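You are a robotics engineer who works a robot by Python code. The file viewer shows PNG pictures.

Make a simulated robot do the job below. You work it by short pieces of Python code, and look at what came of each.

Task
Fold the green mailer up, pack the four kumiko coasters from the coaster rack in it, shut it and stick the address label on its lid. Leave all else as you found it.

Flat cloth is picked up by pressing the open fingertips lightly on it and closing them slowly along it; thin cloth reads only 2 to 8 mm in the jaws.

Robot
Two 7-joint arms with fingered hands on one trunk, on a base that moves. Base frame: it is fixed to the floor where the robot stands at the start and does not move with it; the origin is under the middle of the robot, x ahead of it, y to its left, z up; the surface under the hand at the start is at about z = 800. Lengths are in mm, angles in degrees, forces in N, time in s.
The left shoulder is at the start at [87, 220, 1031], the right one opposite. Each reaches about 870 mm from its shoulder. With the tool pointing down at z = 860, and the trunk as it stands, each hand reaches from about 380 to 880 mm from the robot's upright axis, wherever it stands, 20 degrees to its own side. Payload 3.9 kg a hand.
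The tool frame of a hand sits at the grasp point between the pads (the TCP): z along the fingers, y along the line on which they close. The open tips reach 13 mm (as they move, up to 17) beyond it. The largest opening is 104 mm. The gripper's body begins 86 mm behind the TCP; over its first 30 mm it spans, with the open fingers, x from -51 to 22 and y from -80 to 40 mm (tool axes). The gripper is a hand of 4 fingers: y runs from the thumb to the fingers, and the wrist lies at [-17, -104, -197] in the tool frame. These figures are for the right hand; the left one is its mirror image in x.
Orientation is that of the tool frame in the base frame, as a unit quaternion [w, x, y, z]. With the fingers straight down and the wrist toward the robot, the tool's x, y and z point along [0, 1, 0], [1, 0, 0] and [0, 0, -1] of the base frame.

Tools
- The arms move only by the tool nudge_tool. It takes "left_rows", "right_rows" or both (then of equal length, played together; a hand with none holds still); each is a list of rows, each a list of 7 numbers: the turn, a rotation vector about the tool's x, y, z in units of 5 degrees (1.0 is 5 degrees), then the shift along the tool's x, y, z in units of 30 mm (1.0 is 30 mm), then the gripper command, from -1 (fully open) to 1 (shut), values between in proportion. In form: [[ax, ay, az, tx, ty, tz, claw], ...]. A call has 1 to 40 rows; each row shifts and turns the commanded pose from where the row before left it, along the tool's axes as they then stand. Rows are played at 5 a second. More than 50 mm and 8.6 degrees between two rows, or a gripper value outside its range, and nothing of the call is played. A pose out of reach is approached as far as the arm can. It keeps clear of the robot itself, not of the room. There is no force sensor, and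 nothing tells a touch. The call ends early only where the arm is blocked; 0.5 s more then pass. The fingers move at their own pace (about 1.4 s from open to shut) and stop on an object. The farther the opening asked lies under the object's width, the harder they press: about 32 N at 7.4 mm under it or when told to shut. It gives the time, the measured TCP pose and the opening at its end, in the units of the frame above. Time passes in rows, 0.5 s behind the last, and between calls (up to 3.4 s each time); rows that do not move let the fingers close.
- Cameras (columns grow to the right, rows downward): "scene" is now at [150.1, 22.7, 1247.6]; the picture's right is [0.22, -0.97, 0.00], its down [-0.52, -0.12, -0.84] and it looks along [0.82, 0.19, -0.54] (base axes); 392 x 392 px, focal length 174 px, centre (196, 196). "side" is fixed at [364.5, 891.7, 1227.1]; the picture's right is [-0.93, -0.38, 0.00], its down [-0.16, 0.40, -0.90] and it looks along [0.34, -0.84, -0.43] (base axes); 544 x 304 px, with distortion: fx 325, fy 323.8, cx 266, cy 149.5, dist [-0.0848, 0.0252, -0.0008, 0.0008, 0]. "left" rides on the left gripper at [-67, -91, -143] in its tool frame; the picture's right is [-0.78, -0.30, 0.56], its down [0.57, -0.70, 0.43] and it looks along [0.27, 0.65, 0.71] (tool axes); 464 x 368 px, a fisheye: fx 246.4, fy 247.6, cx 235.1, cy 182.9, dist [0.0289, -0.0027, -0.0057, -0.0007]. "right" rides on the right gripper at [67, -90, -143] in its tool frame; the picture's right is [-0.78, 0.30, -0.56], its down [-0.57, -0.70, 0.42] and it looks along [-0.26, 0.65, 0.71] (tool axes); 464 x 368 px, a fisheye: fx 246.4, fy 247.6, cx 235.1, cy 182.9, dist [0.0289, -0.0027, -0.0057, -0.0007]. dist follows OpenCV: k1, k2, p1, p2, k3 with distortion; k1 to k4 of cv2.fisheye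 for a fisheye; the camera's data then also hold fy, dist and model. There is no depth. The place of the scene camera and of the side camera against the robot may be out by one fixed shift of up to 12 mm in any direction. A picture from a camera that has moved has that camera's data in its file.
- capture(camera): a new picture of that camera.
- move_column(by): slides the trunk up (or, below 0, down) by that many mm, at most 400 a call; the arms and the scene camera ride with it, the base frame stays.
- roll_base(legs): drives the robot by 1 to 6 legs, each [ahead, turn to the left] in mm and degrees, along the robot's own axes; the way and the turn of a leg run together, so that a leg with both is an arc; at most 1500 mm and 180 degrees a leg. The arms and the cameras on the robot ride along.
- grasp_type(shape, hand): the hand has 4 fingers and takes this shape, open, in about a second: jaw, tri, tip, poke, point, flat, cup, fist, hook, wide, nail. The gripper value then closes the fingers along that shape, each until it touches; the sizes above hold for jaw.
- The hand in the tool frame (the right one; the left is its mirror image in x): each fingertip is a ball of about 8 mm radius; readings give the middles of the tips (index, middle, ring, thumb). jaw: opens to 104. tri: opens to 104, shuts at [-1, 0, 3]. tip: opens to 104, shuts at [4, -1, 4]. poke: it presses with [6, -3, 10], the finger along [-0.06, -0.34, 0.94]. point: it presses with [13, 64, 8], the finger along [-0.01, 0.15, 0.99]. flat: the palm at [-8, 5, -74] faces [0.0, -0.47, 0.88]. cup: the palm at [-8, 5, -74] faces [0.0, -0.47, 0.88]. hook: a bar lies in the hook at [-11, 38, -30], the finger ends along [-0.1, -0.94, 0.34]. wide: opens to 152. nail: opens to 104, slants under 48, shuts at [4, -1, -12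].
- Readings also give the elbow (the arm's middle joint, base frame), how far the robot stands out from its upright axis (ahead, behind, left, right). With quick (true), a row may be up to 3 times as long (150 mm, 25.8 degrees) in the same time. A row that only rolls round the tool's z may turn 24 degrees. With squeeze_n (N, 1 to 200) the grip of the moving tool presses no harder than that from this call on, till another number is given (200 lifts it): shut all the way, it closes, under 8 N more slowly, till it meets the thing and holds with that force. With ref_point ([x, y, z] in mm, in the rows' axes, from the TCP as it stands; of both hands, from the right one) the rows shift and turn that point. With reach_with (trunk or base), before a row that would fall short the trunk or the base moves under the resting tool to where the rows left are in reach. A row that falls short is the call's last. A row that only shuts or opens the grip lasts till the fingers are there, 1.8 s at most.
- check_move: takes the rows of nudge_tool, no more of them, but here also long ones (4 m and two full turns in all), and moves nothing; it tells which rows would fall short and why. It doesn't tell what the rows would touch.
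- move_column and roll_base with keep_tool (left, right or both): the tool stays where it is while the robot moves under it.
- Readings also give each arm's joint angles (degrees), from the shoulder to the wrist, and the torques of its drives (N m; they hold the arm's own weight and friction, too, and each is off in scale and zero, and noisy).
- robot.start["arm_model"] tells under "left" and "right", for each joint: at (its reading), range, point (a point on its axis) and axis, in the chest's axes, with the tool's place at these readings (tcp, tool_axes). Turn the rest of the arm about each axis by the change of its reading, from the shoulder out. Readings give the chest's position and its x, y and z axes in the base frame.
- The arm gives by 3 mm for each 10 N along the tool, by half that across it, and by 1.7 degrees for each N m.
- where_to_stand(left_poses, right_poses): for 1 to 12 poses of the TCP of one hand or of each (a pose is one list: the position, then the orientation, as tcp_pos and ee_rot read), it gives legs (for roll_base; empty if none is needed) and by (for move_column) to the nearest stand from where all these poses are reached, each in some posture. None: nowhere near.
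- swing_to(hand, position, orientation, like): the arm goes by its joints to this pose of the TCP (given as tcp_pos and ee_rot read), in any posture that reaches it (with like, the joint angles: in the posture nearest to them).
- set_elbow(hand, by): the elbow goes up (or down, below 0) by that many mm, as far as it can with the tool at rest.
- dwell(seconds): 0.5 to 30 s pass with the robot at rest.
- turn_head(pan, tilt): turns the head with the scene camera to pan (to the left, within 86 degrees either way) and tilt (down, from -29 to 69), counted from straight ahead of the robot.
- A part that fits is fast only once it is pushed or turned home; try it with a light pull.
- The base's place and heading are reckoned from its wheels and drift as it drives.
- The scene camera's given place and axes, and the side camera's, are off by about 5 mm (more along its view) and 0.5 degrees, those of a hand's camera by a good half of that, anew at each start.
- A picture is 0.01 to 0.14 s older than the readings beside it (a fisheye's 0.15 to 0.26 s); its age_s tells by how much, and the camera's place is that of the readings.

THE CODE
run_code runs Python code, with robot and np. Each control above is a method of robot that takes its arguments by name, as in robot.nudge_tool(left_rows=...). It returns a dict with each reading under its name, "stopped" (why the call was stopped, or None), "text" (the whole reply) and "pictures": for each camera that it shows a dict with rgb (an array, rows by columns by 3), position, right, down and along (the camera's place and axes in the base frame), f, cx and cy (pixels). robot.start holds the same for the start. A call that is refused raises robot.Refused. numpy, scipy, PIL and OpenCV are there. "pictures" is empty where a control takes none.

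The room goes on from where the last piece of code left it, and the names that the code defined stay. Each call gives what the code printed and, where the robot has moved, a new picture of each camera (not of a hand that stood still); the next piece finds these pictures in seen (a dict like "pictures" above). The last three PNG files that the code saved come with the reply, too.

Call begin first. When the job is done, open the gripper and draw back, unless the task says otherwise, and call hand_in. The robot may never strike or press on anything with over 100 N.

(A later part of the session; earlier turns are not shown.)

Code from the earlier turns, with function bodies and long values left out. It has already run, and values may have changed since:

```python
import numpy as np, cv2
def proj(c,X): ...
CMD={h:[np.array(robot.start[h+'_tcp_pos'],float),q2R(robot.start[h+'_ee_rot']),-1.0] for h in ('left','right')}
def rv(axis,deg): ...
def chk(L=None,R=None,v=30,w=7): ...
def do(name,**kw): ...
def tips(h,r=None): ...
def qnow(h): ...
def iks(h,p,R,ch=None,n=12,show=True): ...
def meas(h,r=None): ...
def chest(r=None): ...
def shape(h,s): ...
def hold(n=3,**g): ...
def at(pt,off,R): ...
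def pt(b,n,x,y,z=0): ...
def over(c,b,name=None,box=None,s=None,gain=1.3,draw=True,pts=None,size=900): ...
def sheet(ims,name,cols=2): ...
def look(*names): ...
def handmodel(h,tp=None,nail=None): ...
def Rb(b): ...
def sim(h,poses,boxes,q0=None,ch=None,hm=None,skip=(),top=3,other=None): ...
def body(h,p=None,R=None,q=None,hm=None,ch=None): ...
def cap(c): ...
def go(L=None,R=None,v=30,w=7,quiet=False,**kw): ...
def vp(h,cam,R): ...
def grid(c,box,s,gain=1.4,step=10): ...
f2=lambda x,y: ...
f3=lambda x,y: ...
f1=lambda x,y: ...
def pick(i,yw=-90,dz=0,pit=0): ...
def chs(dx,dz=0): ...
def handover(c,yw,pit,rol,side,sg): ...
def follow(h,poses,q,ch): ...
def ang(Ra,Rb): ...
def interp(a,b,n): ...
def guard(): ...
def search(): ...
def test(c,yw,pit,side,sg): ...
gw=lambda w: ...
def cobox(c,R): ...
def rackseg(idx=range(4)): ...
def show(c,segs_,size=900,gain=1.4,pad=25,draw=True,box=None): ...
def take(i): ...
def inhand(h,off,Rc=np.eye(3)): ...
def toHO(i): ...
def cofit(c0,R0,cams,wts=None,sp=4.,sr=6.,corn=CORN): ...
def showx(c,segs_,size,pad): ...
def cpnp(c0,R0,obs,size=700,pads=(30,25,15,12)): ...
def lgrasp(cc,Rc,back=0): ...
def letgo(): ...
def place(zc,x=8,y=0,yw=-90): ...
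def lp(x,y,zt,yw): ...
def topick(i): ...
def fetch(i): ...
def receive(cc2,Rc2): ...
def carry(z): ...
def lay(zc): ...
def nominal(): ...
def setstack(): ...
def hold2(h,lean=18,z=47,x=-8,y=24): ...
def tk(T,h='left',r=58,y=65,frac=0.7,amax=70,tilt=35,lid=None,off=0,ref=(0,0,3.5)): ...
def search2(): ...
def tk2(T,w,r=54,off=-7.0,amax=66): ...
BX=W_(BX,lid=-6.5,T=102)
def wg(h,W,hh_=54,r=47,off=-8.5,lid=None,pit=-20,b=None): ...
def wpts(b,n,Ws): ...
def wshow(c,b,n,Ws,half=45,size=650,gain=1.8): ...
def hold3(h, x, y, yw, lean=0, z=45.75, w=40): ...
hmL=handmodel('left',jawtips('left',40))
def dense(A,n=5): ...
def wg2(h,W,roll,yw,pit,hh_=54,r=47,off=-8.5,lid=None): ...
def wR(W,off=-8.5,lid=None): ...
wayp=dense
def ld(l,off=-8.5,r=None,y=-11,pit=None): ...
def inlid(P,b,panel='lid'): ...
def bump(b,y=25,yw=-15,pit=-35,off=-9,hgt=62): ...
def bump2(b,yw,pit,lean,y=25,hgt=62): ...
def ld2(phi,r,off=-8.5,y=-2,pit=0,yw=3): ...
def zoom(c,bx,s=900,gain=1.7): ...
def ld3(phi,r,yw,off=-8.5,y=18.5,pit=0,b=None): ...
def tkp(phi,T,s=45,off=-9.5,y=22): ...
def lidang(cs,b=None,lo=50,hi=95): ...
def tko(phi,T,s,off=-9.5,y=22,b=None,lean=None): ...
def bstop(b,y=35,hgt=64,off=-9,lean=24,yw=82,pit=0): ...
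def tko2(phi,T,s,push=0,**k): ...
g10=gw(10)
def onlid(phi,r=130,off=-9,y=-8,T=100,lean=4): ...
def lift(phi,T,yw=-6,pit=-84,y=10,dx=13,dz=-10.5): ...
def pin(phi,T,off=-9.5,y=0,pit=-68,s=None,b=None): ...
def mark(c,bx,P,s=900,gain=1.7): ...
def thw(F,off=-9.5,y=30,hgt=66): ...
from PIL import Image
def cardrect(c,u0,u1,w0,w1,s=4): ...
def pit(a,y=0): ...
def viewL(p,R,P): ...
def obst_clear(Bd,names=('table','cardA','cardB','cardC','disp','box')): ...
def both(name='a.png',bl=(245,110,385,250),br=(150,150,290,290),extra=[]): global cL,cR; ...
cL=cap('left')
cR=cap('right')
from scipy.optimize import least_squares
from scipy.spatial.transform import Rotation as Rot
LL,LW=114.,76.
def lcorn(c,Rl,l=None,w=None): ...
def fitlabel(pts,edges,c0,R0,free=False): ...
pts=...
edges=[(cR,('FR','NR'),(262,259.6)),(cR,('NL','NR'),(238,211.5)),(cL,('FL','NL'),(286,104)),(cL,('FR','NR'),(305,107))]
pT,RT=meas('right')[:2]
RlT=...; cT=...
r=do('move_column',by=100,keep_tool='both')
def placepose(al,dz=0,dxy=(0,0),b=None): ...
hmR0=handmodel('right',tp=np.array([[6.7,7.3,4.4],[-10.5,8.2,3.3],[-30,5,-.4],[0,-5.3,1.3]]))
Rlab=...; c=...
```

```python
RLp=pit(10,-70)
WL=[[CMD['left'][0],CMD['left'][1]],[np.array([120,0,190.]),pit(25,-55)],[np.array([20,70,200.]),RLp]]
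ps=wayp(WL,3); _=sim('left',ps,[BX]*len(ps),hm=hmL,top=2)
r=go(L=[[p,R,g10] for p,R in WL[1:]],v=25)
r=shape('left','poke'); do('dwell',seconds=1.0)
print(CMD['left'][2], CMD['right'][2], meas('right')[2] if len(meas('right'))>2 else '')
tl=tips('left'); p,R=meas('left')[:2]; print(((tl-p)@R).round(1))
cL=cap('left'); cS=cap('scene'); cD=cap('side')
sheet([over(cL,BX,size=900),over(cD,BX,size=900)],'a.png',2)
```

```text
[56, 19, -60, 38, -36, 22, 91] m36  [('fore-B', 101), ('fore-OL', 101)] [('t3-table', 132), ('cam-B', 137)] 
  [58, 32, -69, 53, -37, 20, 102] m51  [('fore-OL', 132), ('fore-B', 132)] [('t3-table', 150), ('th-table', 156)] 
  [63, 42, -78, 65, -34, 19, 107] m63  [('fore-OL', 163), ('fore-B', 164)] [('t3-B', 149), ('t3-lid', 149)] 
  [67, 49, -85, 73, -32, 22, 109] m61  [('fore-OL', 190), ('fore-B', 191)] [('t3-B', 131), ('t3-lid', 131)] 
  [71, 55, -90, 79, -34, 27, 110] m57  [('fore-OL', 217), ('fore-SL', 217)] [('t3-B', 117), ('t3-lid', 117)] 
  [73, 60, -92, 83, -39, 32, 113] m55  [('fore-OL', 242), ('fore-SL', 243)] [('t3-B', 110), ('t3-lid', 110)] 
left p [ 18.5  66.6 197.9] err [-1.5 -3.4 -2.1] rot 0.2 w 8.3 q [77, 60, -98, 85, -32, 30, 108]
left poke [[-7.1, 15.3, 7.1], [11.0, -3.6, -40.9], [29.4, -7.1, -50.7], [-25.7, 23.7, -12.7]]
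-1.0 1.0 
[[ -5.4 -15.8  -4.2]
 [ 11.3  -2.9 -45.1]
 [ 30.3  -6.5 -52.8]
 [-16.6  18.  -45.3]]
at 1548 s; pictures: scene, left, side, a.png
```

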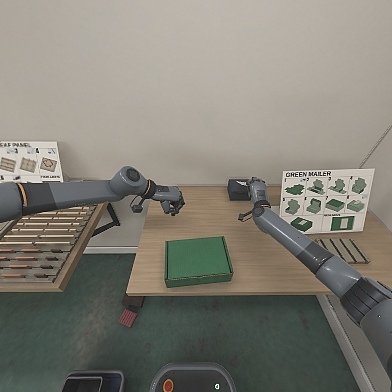

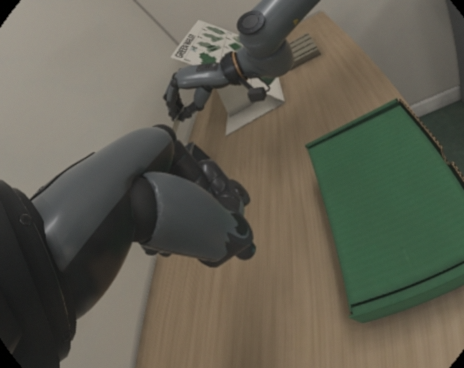

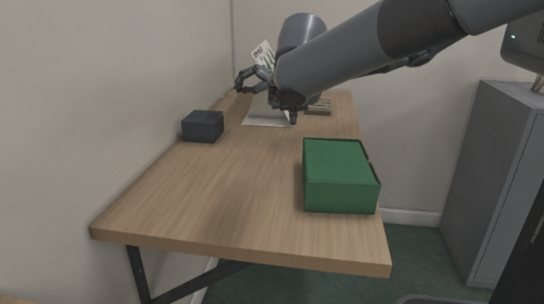

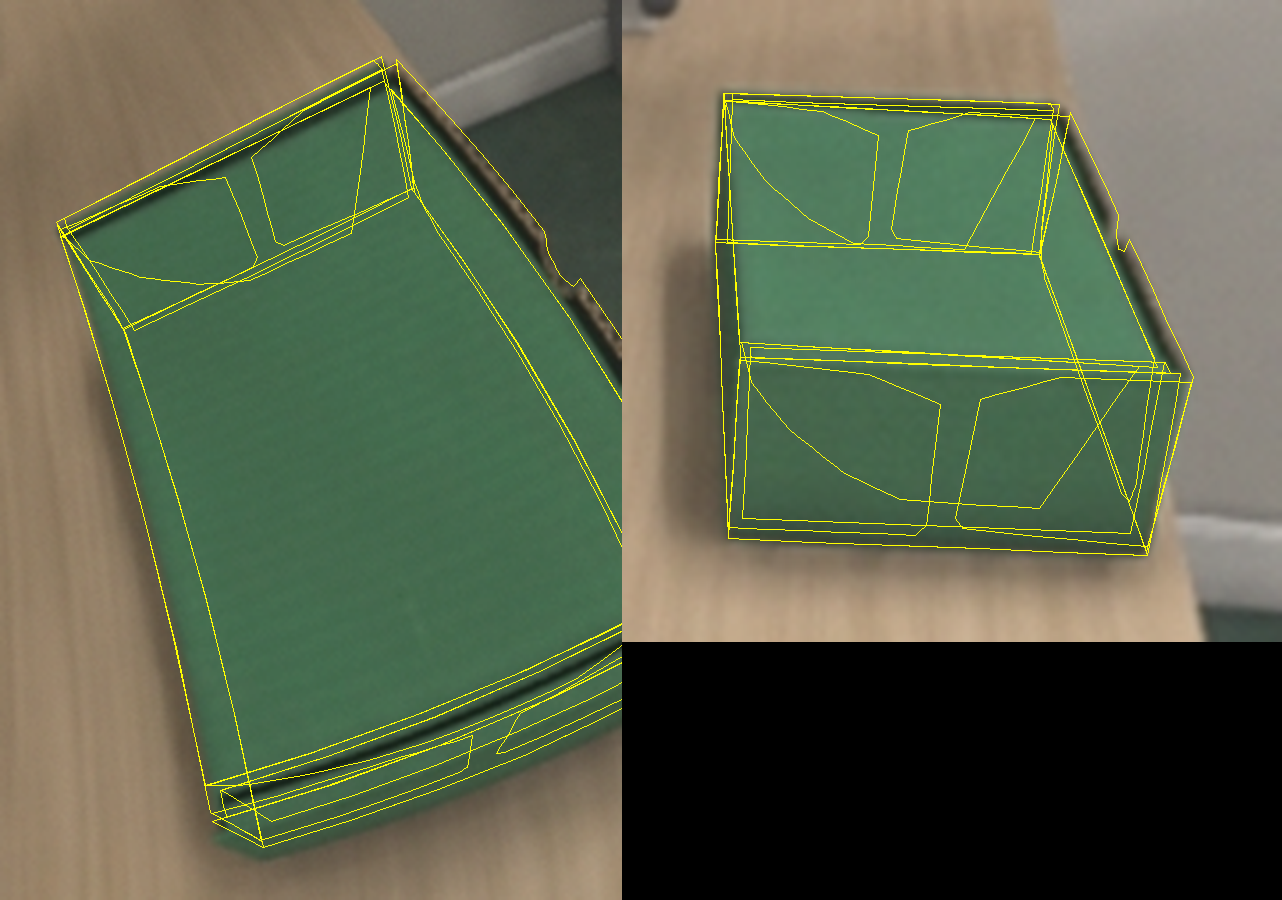

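```python
r=do('dwell',seconds=1.0)
tl=tips('left'); p,R=meas('left')[:2]; print(((tl-p)@R).round(1))
print(r['text'][:1500])
```

```text
[[ -5.1 -18.8  -6.1]
 [ 11.3  -2.9 -45.1]
 [ 30.3  -6.5 -52.8]
 [-16.6  18.  -45.3]]
time_s: 1549.3
left_tcp_pos: [570.0, 270.3, 997.8]
left_ee_rot: [0.085, 0.958, 0.272, 0.024]
left_gripper_width: 0.0
left_shape: poke
left_fingertips: [[-5.1, -18.8, -6.1], [11.3, -2.9, -45.1], [30.3, -6.5, -52.8], [-16.6, 18.0, -45.3]]
left_joint angles: [77.1, 60.4, -97.9, 84.7, -31.5, 29.6, 108.3]
left_joint torques: [17.11, 4.93, 8.72, 0.3, 1.02, -0.15, 0.01]
left_elbow: [224.3, 546.1, 1291.7]
right_tcp_pos: [826.9, -7.2, 974.1]
right_ee_rot: [0.326, 0.541, 0.664, 0.4]
right_gripper_width: 0.0
right_shape: jaw
right_fingertips: [[7.0, 7.0, 3.3], [-11.2, 6.8, 3.1], [-29.6, 5.0, 0.4], [-0.2, -4.6, 1.8]]
right_joint angles: [33.4, 38.7, -40.6, 72.3, 107.1, 32.2, -55.4]
right_joint torques: [16.24, 6.5, 8.35, 4.14, -0.64, 0.62, -0.15]
right_elbow: [321.6, -222.6, 1097.0]
trunk travel left (down, up): [-729.0, 211.0]
robot x, y, heading: [-3.4, 85.3, 11.9]
stands out: [809.0, 244.0, 482.0, 449.0]
chest position: [-2.0, 89.4, 1276.4]
chest axes: [[0.9793, 0.2025, -0.0002], [-0.2025, 0.9793, 0.0], [0.0002, 0.0, 1.0]]
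head pan, tilt: [0.0, 42.1]
at 1549 s; pictures: scene, side
```

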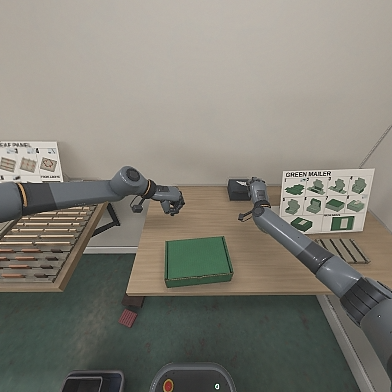

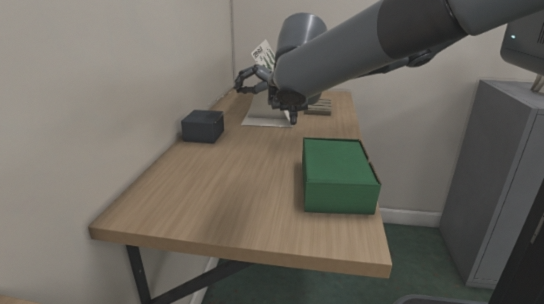

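```python
hold(5,left=-1.0)
tl=tips('left'); p,R=meas('left')[:2]; print(((tl-p)@R).round(1))
hold(5,left=1.0)
tl=tips('left'); p,R=meas('left')[:2]; print(((tl-p)@R).round(1))
```

```text
left w 0.0 [[-4.8, -17.1, -4.3], [11.3, -2.9, -45.1], [30.3, -6.5, -52.8], [-16.6, 18.0, -45.3]]
[[ -4.8 -17.1  -4.3]
 [ 11.3  -2.9 -45.1]
 [ 30.3  -6.5 -52.8]
 [-16.6  18.  -45.3]]
left w 0.0 [[-4.8, -17.1, -4.3], [11.3, -2.9, -45.1], [30.3, -6.5, -52.8], [-16.6, 18.0, -45.3]]
[[ -4.8 -17.1  -4.3]
 [ 11.3  -2.9 -45.1]
 [ 30.3  -6.5 -52.8]
 [-16.6  18.  -45.3]]
at 1552 s; pictures: scene, side
```

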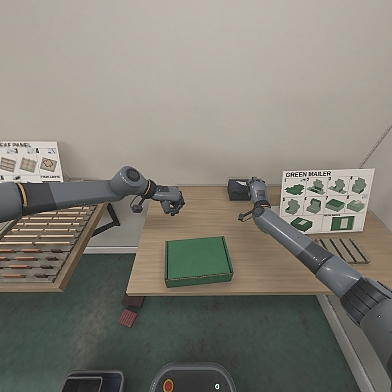

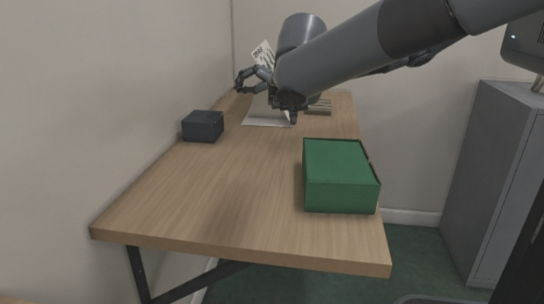

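```python
r=shape('left','jaw'); do('dwell',seconds=1.5)
tl=tips('left'); p,R=meas('left')[:2]; print(((tl-p)@R).round(1))
r=shape('left','poke'); do('dwell',seconds=2.0)
tl=tips('left'); p,R=meas('left')[:2]; print(((tl-p)@R).round(1))
```

```text
left jaw [[-11.7, 54.4, 4.6], [11.1, 55.6, 3.4], [34.8, 53.0, 1.7], [-4.1, -53.2, 3.6]]
[[-12.   58.5   2.3]
 [ 11.2  60.    4.2]
 [ 34.8  59.5   0.4]
 [  0.3 -60.1   1. ]]
left poke [[-6.0, -5.1, 1.2], [10.8, -3.4, -44.6], [30.1, -6.1, -47.8], [-17.3, 2.0, -34.0]]
[[ -6.8  -1.3   3.2]
 [ 10.7  -2.4 -44.5]
 [ 29.6  -7.5 -53.7]
 [ -6.2  -4.5 -40.2]]
at 1558 s; pictures: scene, side
```

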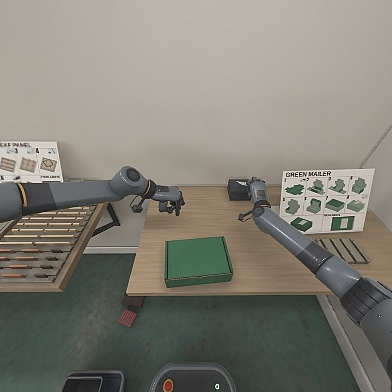

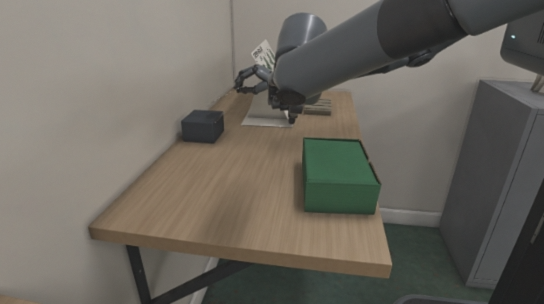

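```python
BX['y']=-11.5; BX['F']=88.
tpL=((tips('left')-meas('left')[0])@meas('left')[1]); hmLp=handmodel('left',tp=tpL); tipL=tpL[0].copy()
pH,RH,cH,RlH=placepose(20,dz=45)
WR=[[CMD['right'][0],CMD['right'][1]],[np.array([60,-240,190.]),pit(64,0)],[np.array([-90,-150,185.]),pit(67,3)],[pH,RH]]
ps=wayp(WR,3); _=sim('right',ps,[BX]*len(ps),hm=hmR0,top=2,other=body('left',CMD['left'][0],CMD['left'][1],hm=hmLp))
r=chk(R=[[p,R,1.0] for p,R in WR[1:]]); print(r['text'][:300])
```

```text
[21, 39, -30, 88, 110, 30, -67] m54  [('wr-table', 116), ('wr-OR', 118)] [('cam-SR', 78), ('cam-OR', 78)] ('cam', 'f0', 211)
  [10, 39, -24, 100, 111, 29, -74] m43  [('wr-OR', 108), ('wr-SR', 108)] [('cam-OR', 75), ('cam-SR', 75)] ('cam', 'f0', 217)
  [0, 40, -21, 111, 110, 30, -77] m33  [('wr-OR', 100), ('wr-SR', 101)] [('cam-OR', 73), ('cam-SR', 73)] ('cam', 'f0', 233)
  [-8, 37, -23, 119, 104, 32, -77] m25  [('wr-OR', 85), ('wr-SR', 87)] [('cam-OR', 62), ('cam-SR', 63)] ('f0', 'f0', 231)
  [-16, 36, -26, 125, 95, 34, -76] m18  [('wr-OR', 93), ('wr-F', 93)] [('cam-F', 76), ('cam-OR', 79)] ('f0', 'f0', 211)
  [-24, 32, -31, 130, 82, 34, -73] m14  [('wr-F', 118), ('wr-OR', 119)] [('th-OR', 85), ('th-SR', 85)] ('f0', 'f0', 203)
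  [-24, 29, -37, 127, 73, 37, -72] m16  [('wr-F', 119), ('wr-FR', 120)] [('th-SR', 75), ('th-IR', 75)] ('f0', 'f0', 180)
  [-21, 28, -45, 124, 67, 41, -73] m19  [('wr-F', 123), ('wr-FR', 128)] [('th-F', 66), ('th-lid', 67)] ('t0', 'f0', 166)
  [-18, 26, -52, 120, 64, 46, -76] m23  [('wr-F', 129), ('wr-table', 135)] [('th-F', 57), ('th-lid', 59)] ('t0', 'f0', 157)
every row is in reach
right fingertips at the last pose, as now bent (base frame): [[440.0, 152.0, 964.0], [446.0, 135.0, 966.0], [447.0, 116.0, 966.0], [438.0, 143.0, 954.0]]
every row is in reach
right fingertips at the last pose, as now bent (base frame): [[440.0, 152.0, 964.0], [446.0, 135.0, 966.0], [447.0, 116.0, 966.0], [438.0, 143.0, 954.0]]
at 1558 s; pictures: scene, side
```

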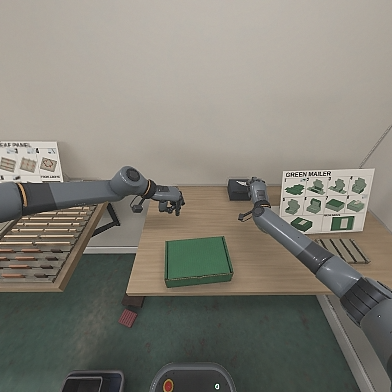

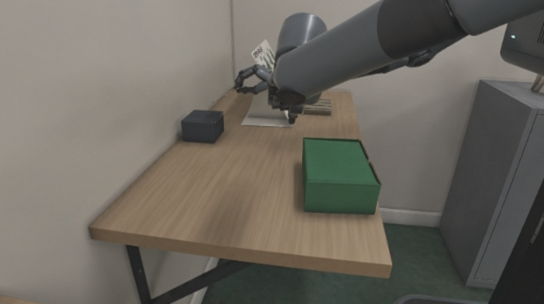

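```python
r=go(R=[[p,R,1.0] for p,R in WR[1:]],v=20,w=5)
do('dwell',seconds=0.7)
from PIL import ImageDraw
def labnow():
    p,R=meas('right')[:2]; return p+R@cT,R@RlT
def labtarget():
    c=np.array([BX['x'],BX['y'],0.])+Rb(BX)@np.array([0,-19.2,0]); c[2]=78.5
    return c,Rb(BX)@rv([0,1,0],-1.5)
def showlab(cams,name='a.png',held=True,size=800,pad=25,cols=2):
    ims=[]
    for cam in cams:
        S_=[(labtarget(),(255,0,255))]+([(labnow(),(255,255,0))] if held else [])
        allp=np.array([np.ravel(proj(cam,v)) for (c,Rl),_ in S_ for v in lcorn(c,Rl).values()])
        m=(allp.min(0)+allp.max(0))/2; h=int((allp.max(0)-allp.min(0)).max()/2+pad); x0,y0=int(m[0]-h),int(m[1]-h); s=size/(2*h)
        im=Image.fromarray(cam['rgb']).crop((x0,y0,x0+2*h,y0+2*h)).resize((size,size),Image.BICUBIC).point(lambda v:min(255,int(v*1.25))); d=ImageDraw.Draw(im)
        for (c,Rl),col in S_:
            K=lcorn(c,Rl); o=['NL','FL','FR','NR','NL']
            Q=np.concatenate([K[a]+np.linspace(0,1,8)[:,None]*(K[b]-K[a]) for a,b in zip(o,o[1:])])
            q=(np.array(proj(cam,Q))+.5-[x0,y0])*s; d.line([tuple(t) for t in q],fill=col,width=1)
        ims.append(im)
    sheet(ims,name,cols)
cL,cR,cS,cD=look(); showlab([cL,cR,cS,cD])
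```

```text
right p [-135.8  -29.8  158. ] err [-0.2  1.1 -1. ] rot 0.2 w 0.0 q [-2, 38, -64, 122, 80, 62, -82]
at 1565 s; pictures: scene, right, side, a.png
```

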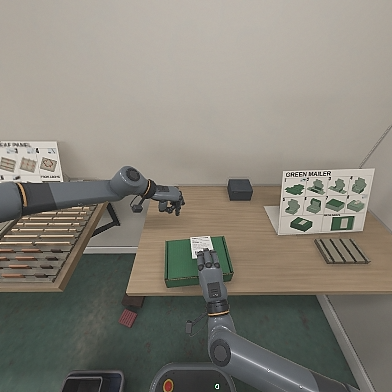

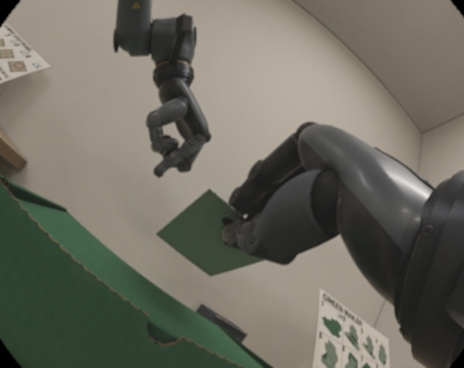

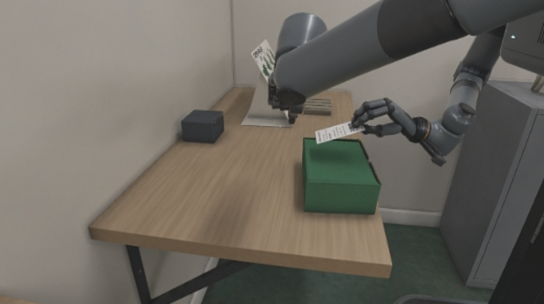

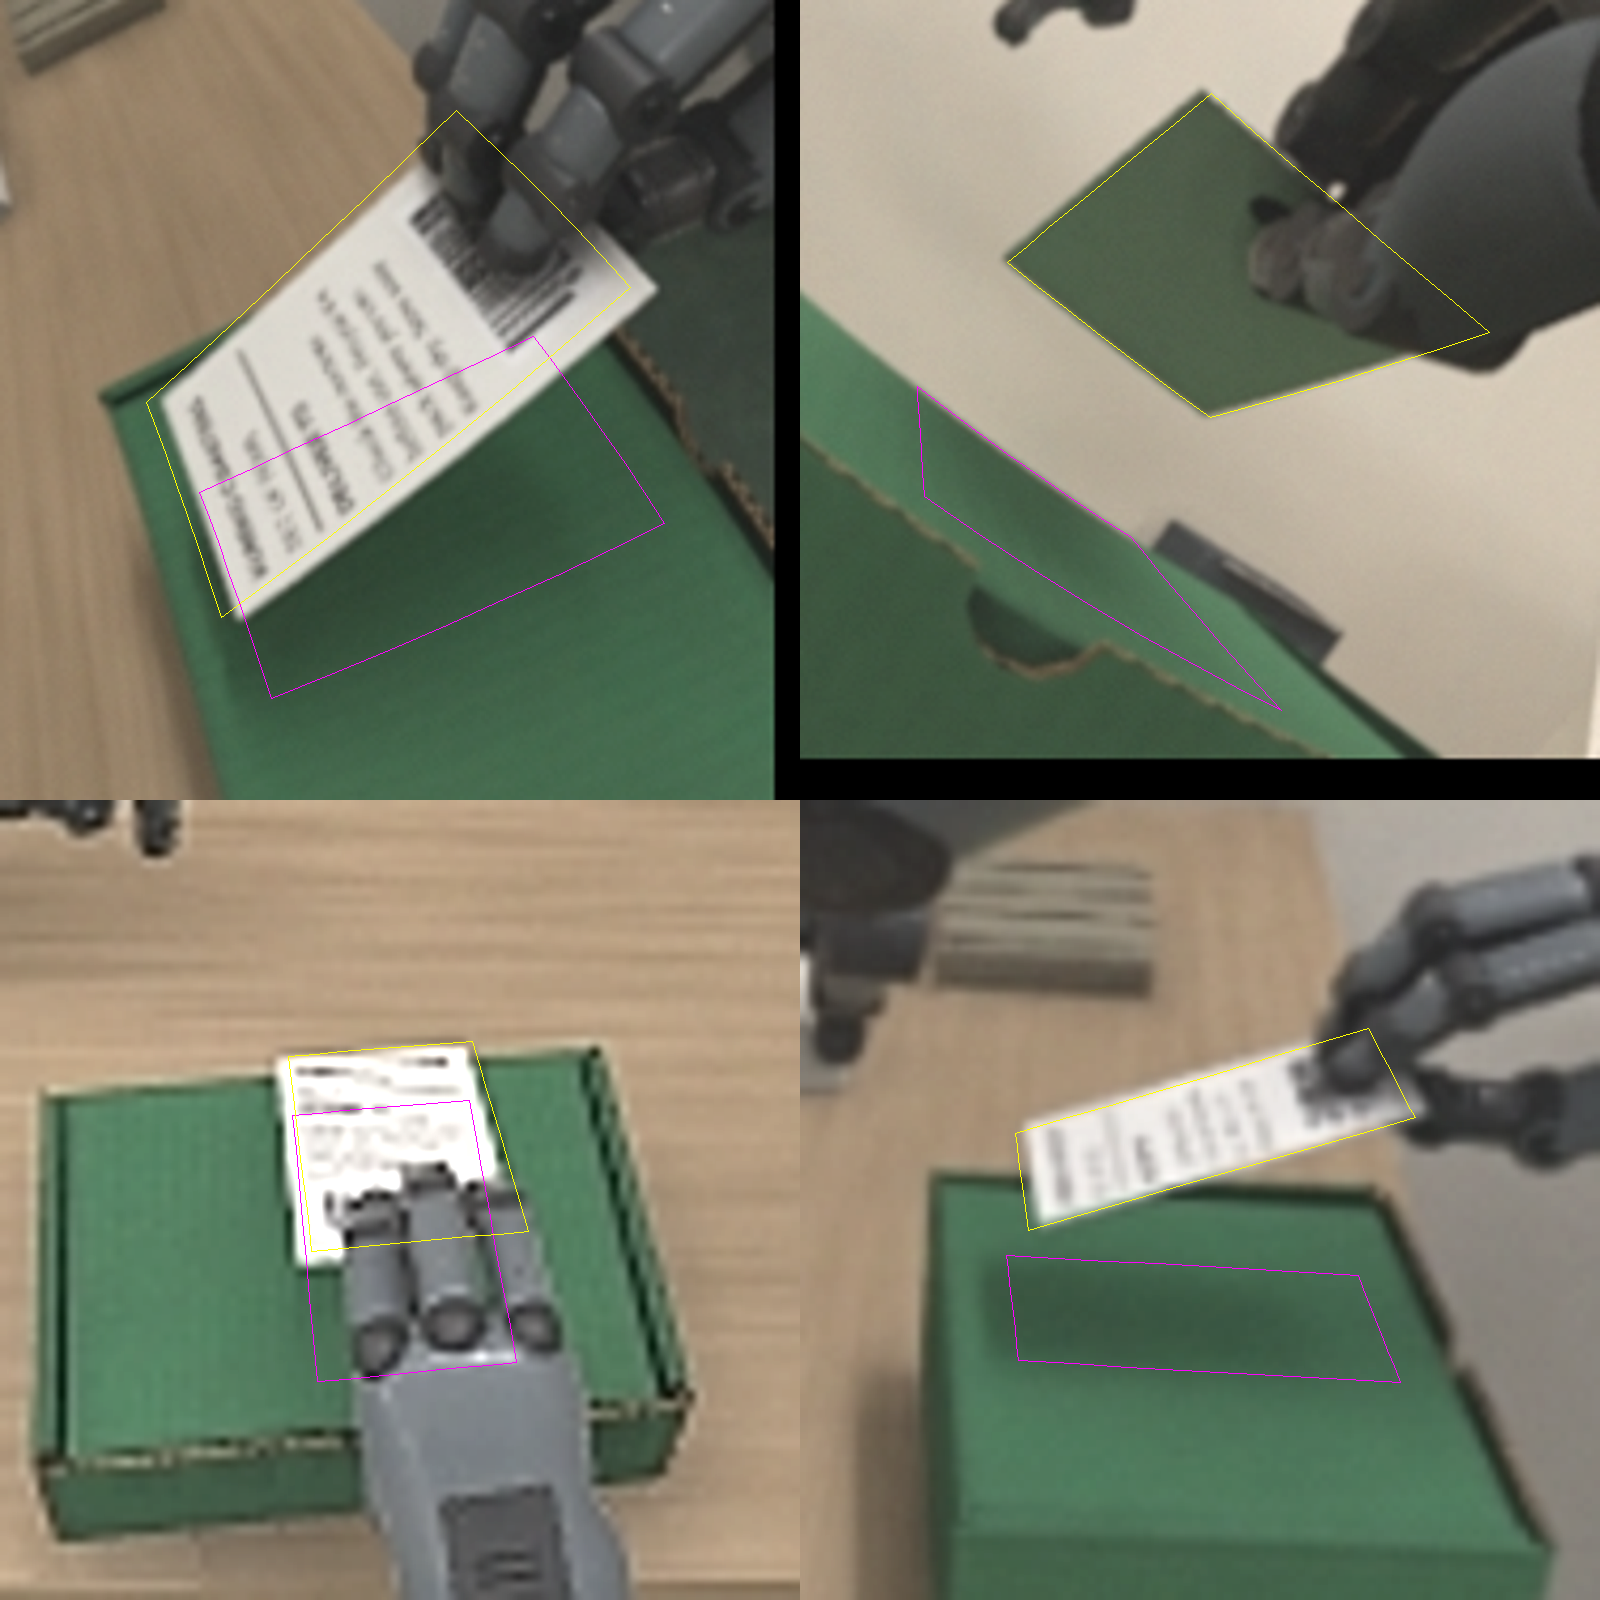

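```python
p,R,_c,_r=placepose(20,dz=10,dxy=(4,-1))
r=go(R=[[p,R,1.0]],v=8)
do('dwell',seconds=0.7)
cL,cR,cS,cD=look(); showlab([cL,cR,cS,cD])
def lidview(cam,z=79,s=4,name=None):
    import cv2
    U,V=np.meshgrid(np.arange(135,-135,-1/s),np.arange(95,-95,-1/s))
    P=np.array([BX['x'],BX['y'],z])+V[...,None]*Rb(BX)[:,0]+U[...,None]*Rb(BX)[:,1]
    px=np.array(proj(cam,P.reshape(-1,3))).reshape(U.shape+(2,)).astype(np.float32)
    im=Image.fromarray(cv2.remap(cam['rgb'],px[...,0],px[...,1],cv2.INTER_CUBIC)).point(lambda v:min(255,int(v*1.25))); d=ImageDraw.Draw(im)
    f=lambda x,y:((135-y)*s,(95-x)*s)
    d.rectangle([f(57,-19.2+38),f(-57,-19.2-38)],outline=(255,0,255)); d.rectangle([f(77.3,121),f(-77.3,-121)],outline=(0,255,255))
    return im
lidview(cL).save('b.png')
```

```text
right p [-133.2  -30.9  123. ] err [-1.7  0.6 -1. ] rot 0.2 w 0.0 q [-1, 35, -66, 114, 77, 64, -76]
at 1567 s; pictures: scene, right, side, a.png, b.png
```

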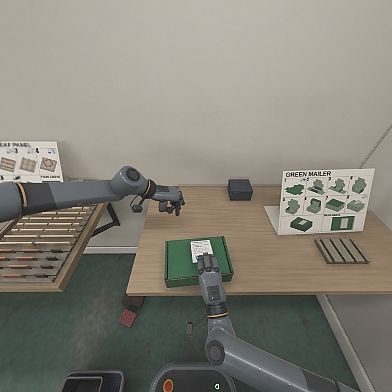

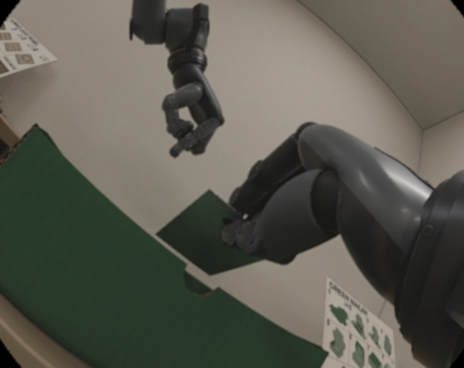

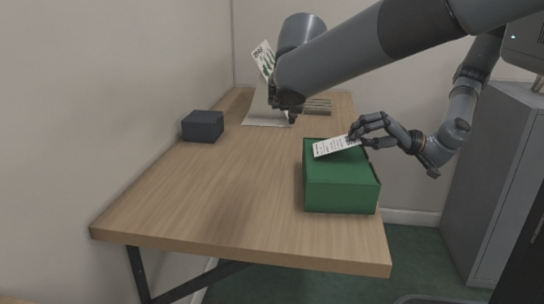

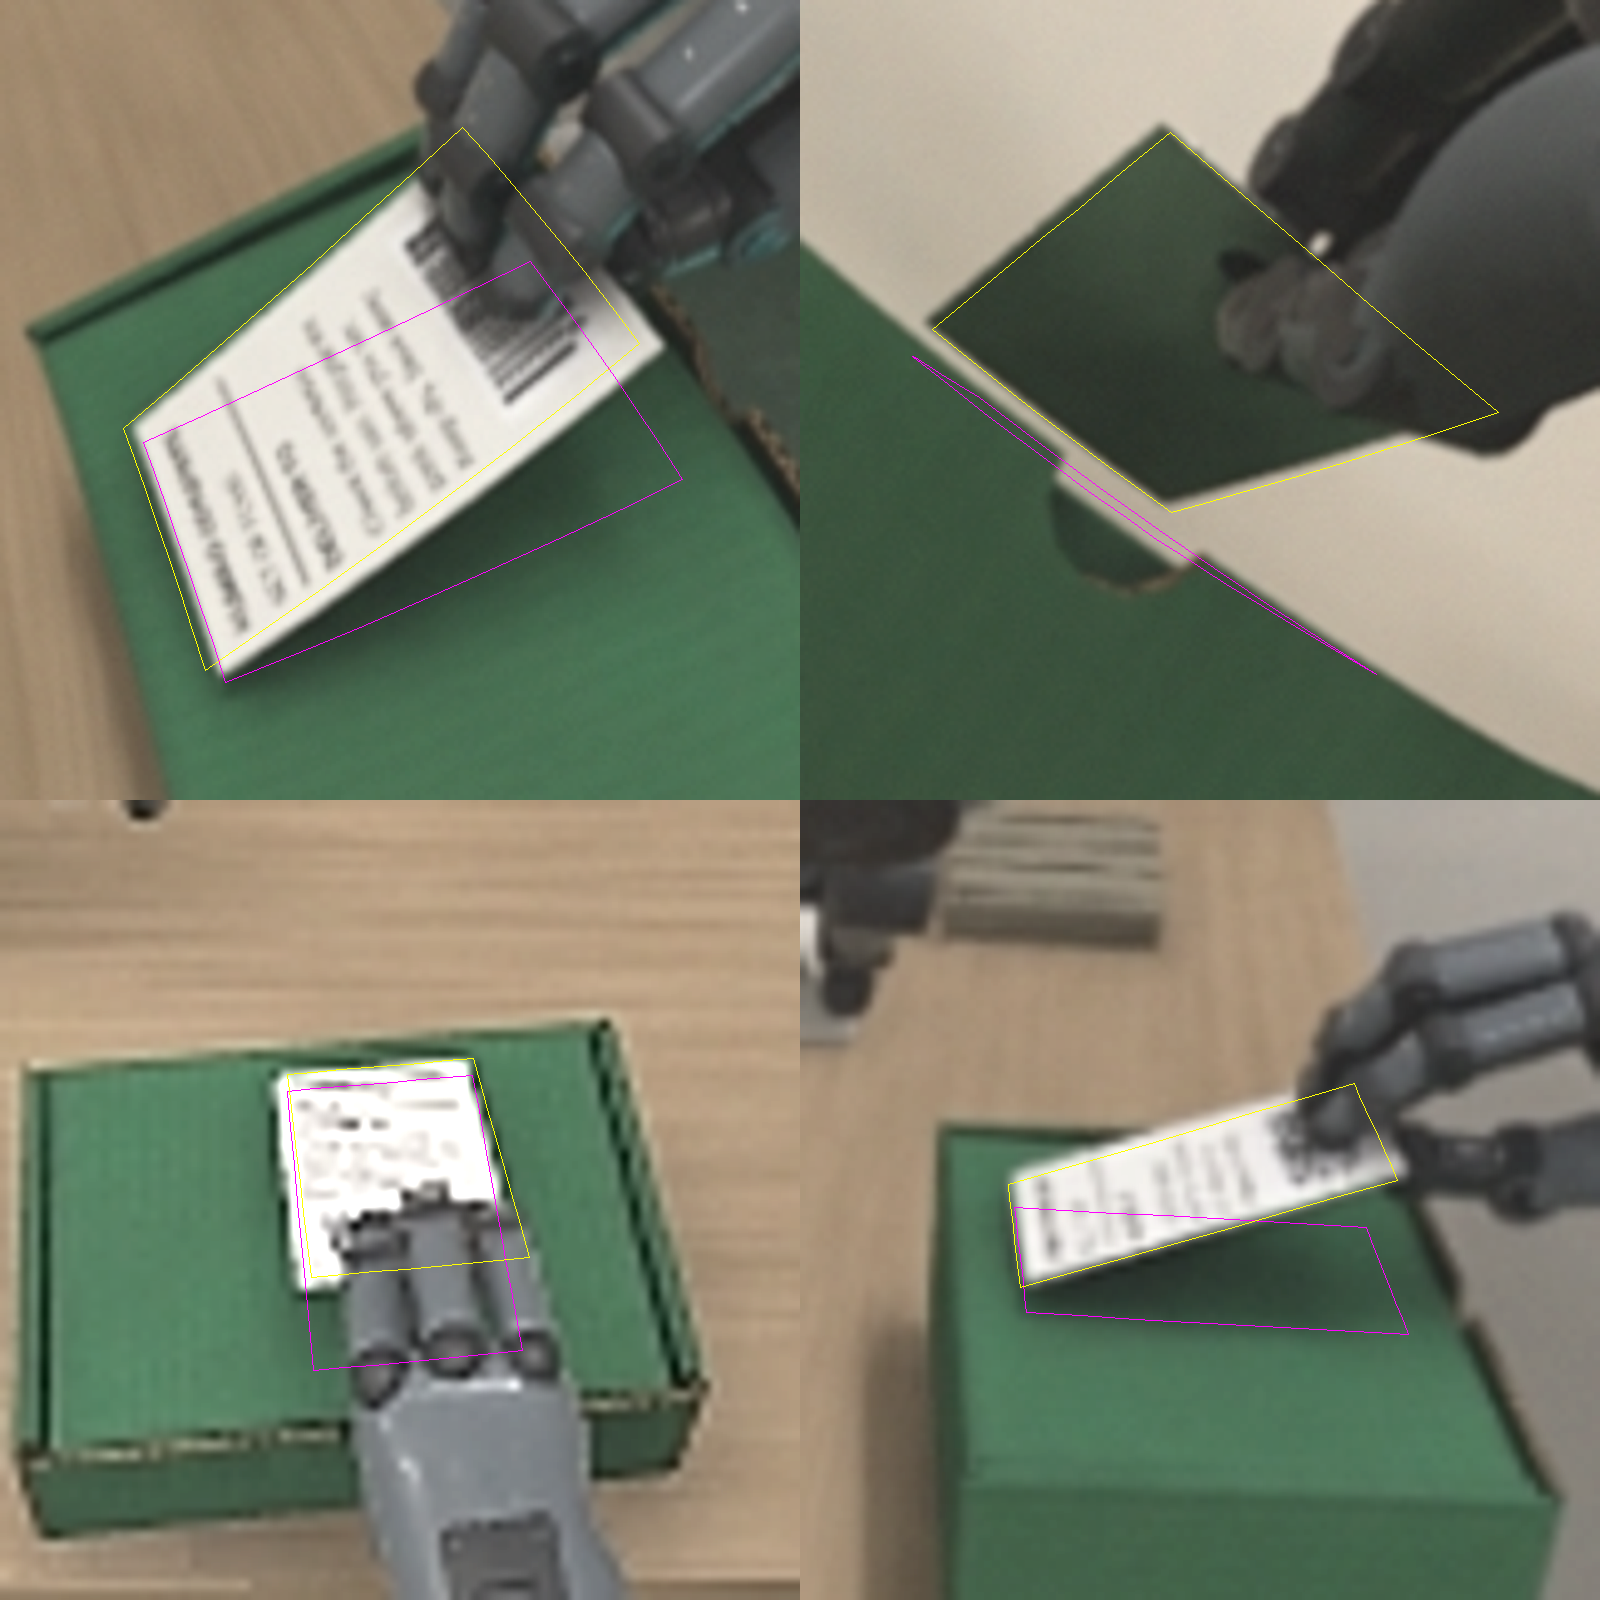

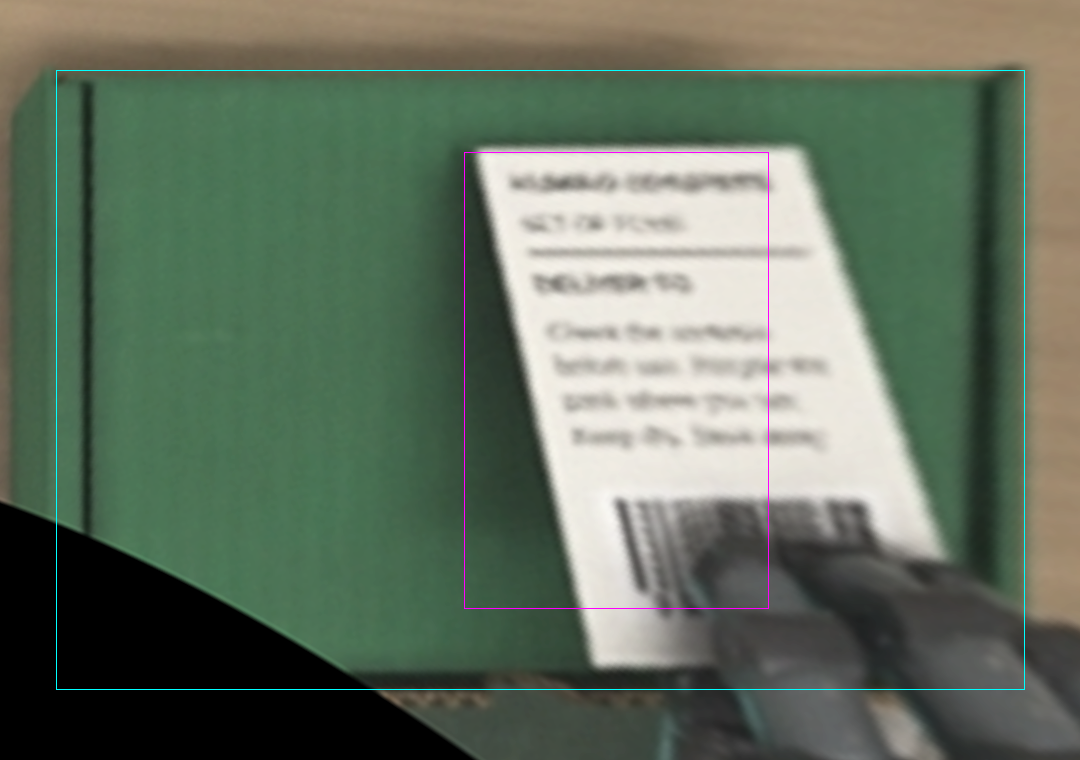

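```python
DXY=(5.5,-1.5)
p,R,_c,_r=placepose(20,dz=1.5,dxy=DXY)
r=go(R=[[p,R,1.0]],v=4)
c_t,R_t=labtarget()
Efar=c_t+Rb(BX)@np.array([58,0,0]); Efar[2]=80
Rl20=Rb(BX)@rv([0,1,0],20)
Pp=Efar+Rl20@np.array([-13,0,8.]); print(Pp)
def lpose(P,R=None):
    R=RLp if R is None else R
    return [np.array(P)-R@tipL,R,CMD['left'][2]]
WL=[[CMD['left'][0],CMD['left'][1]],lpose(Pp+[5,15,60])[:2],lpose(Pp+[0,0,14])[:2]]
ps=wayp(WL,2); _=sim('left',ps,[BX]*len(ps),hm=hmLp,top=2,other=body('right',p,R,hm=hmR0))
r=go(L=[lpose(Pp+[5,15,60]),lpose(Pp+[0,0,14])],v=15)
do('dwell',seconds=0.7)
print(tips('left')[0].round(1))
cL,cR,cS,cD=look(); showlab([cL,cR,cS,cD])
```

```text
right p [-130.9  -32.   115.6] err [-1.  -0.2  0.1] rot 0.2 w 0.0 q [-1, 35, -66, 112, 76, 64, -75]
[-45.82354868 -25.67669181  91.96380283]
  [76, 57, -98, 88, -38, 24, 115] m48  [('fore-OL', 202), ('fore-SL', 202)] [('t0-B', 85), ('t0-lid', 85)] ('t0', 'f0', 118)
  [79, 53, -104, 91, -38, 16, 119] m43  [('fore-OL', 168), ('fore-SL', 168)] [('t0-lid', 63), ('t0-B', 66)] ('th', 'f0', 73)
  [76, 50, -104, 89, -38, 14, 117] m43  [('fore-OL', 143), ('fore-SL', 143)] [('t0-lid', 40), ('t0-B', 46)] ('th', 't0', 60)
  [74, 47, -104, 87, -37, 13, 115] m43  [('fore-OL', 119), ('fore-SL', 119)] [('t0-lid', 17), ('f0-lid', 24)] ('th', 't0', 50)
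left p [-38.1 -23.7 107.3] err [ 1.1  0.3 -2. ] rot 0.1 w 0.0 q [74, 47, -104, 87, -36, 12, 114]
[-44.9 -25.3 104.2]
at 1572 s; pictures: scene, right, left, side, a.png
```

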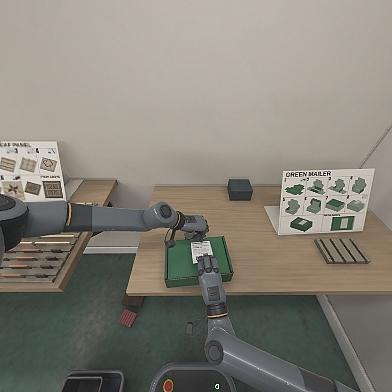

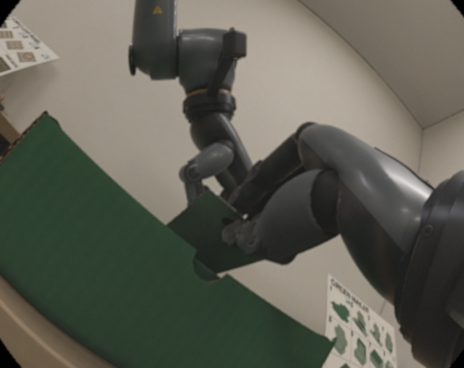

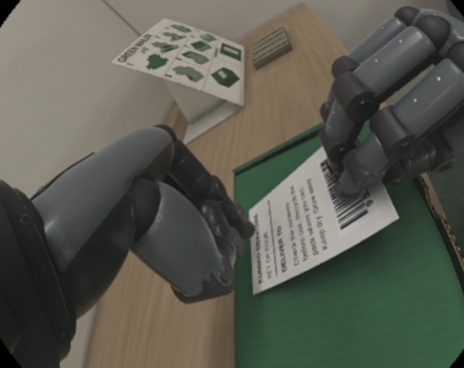

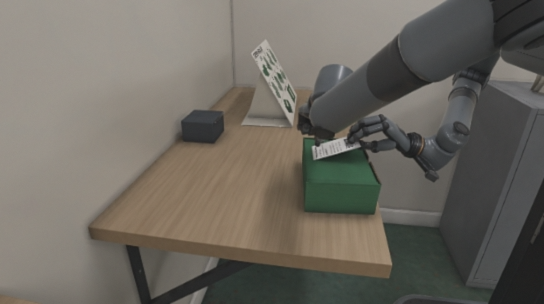

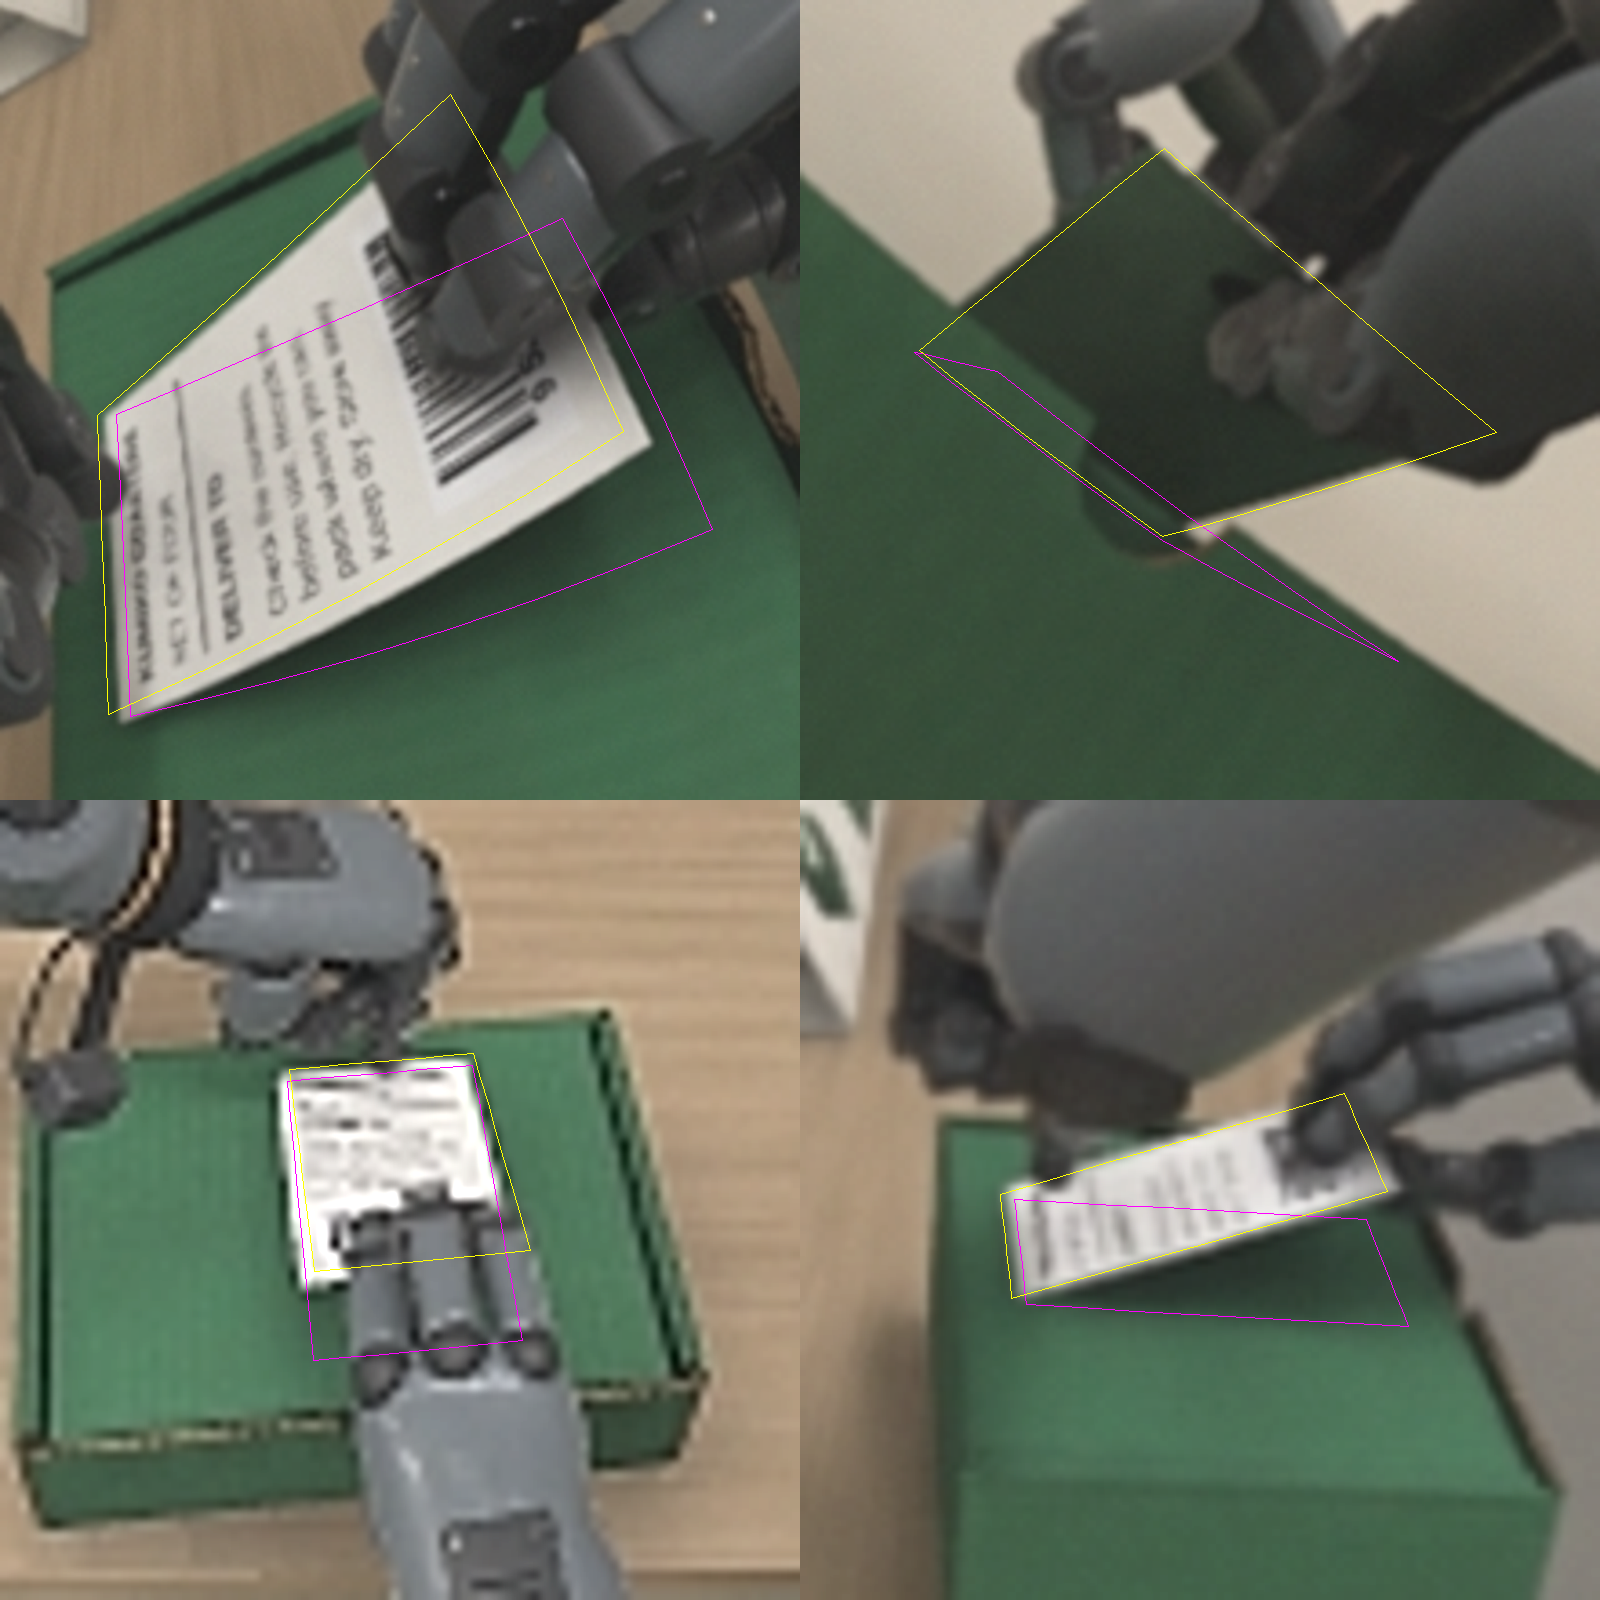

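```python
def ltorq():
    r=do('dwell',seconds=0.5); return r
for dz in (5,2.5,0.5,-1.5):
    r=go(L=[lpose(Pp+[0,0,dz])],v=3,quiet=True); r=ltorq()
    print(dz,tips('left')[0].round(1),r['left_fingertips'][0],r['left_joint torques'],meas('left')[0].round(1))
cL,cR,cS,cD=look(); showlab([cL,cD])
```

```text
5 [-45.3 -26.4  95. ] [-6.8, -1.3, 3.2] [16.58, 4.5, 8.07, 1.61, 0.67, -0.21, -0.04] [-38.7 -24.7  98.4]
2.5 [-45.2 -27.5  93.5] [-6.8, -1.3, 3.2] [16.67, 4.06, 8.13, 1.83, 0.62, -0.2, -0.02] [-38.5 -25.8  96.9]
0.5 [-45.7 -27.2  91.8] [-6.8, -1.3, 3.2] [16.41, 3.44, 8.18, 1.69, 0.7, -0.2, -0.01] [-39.1 -25.5  95.2]
-1.5 [-44.2 -27.1  91.7] [-6.4, -0.3, 3.5] [14.86, 3.0, 7.33, 1.41, 0.47, -0.05, -0.1] [-38.3 -24.6  95.2]
at 1577 s; pictures: scene, left, side, a.png
```

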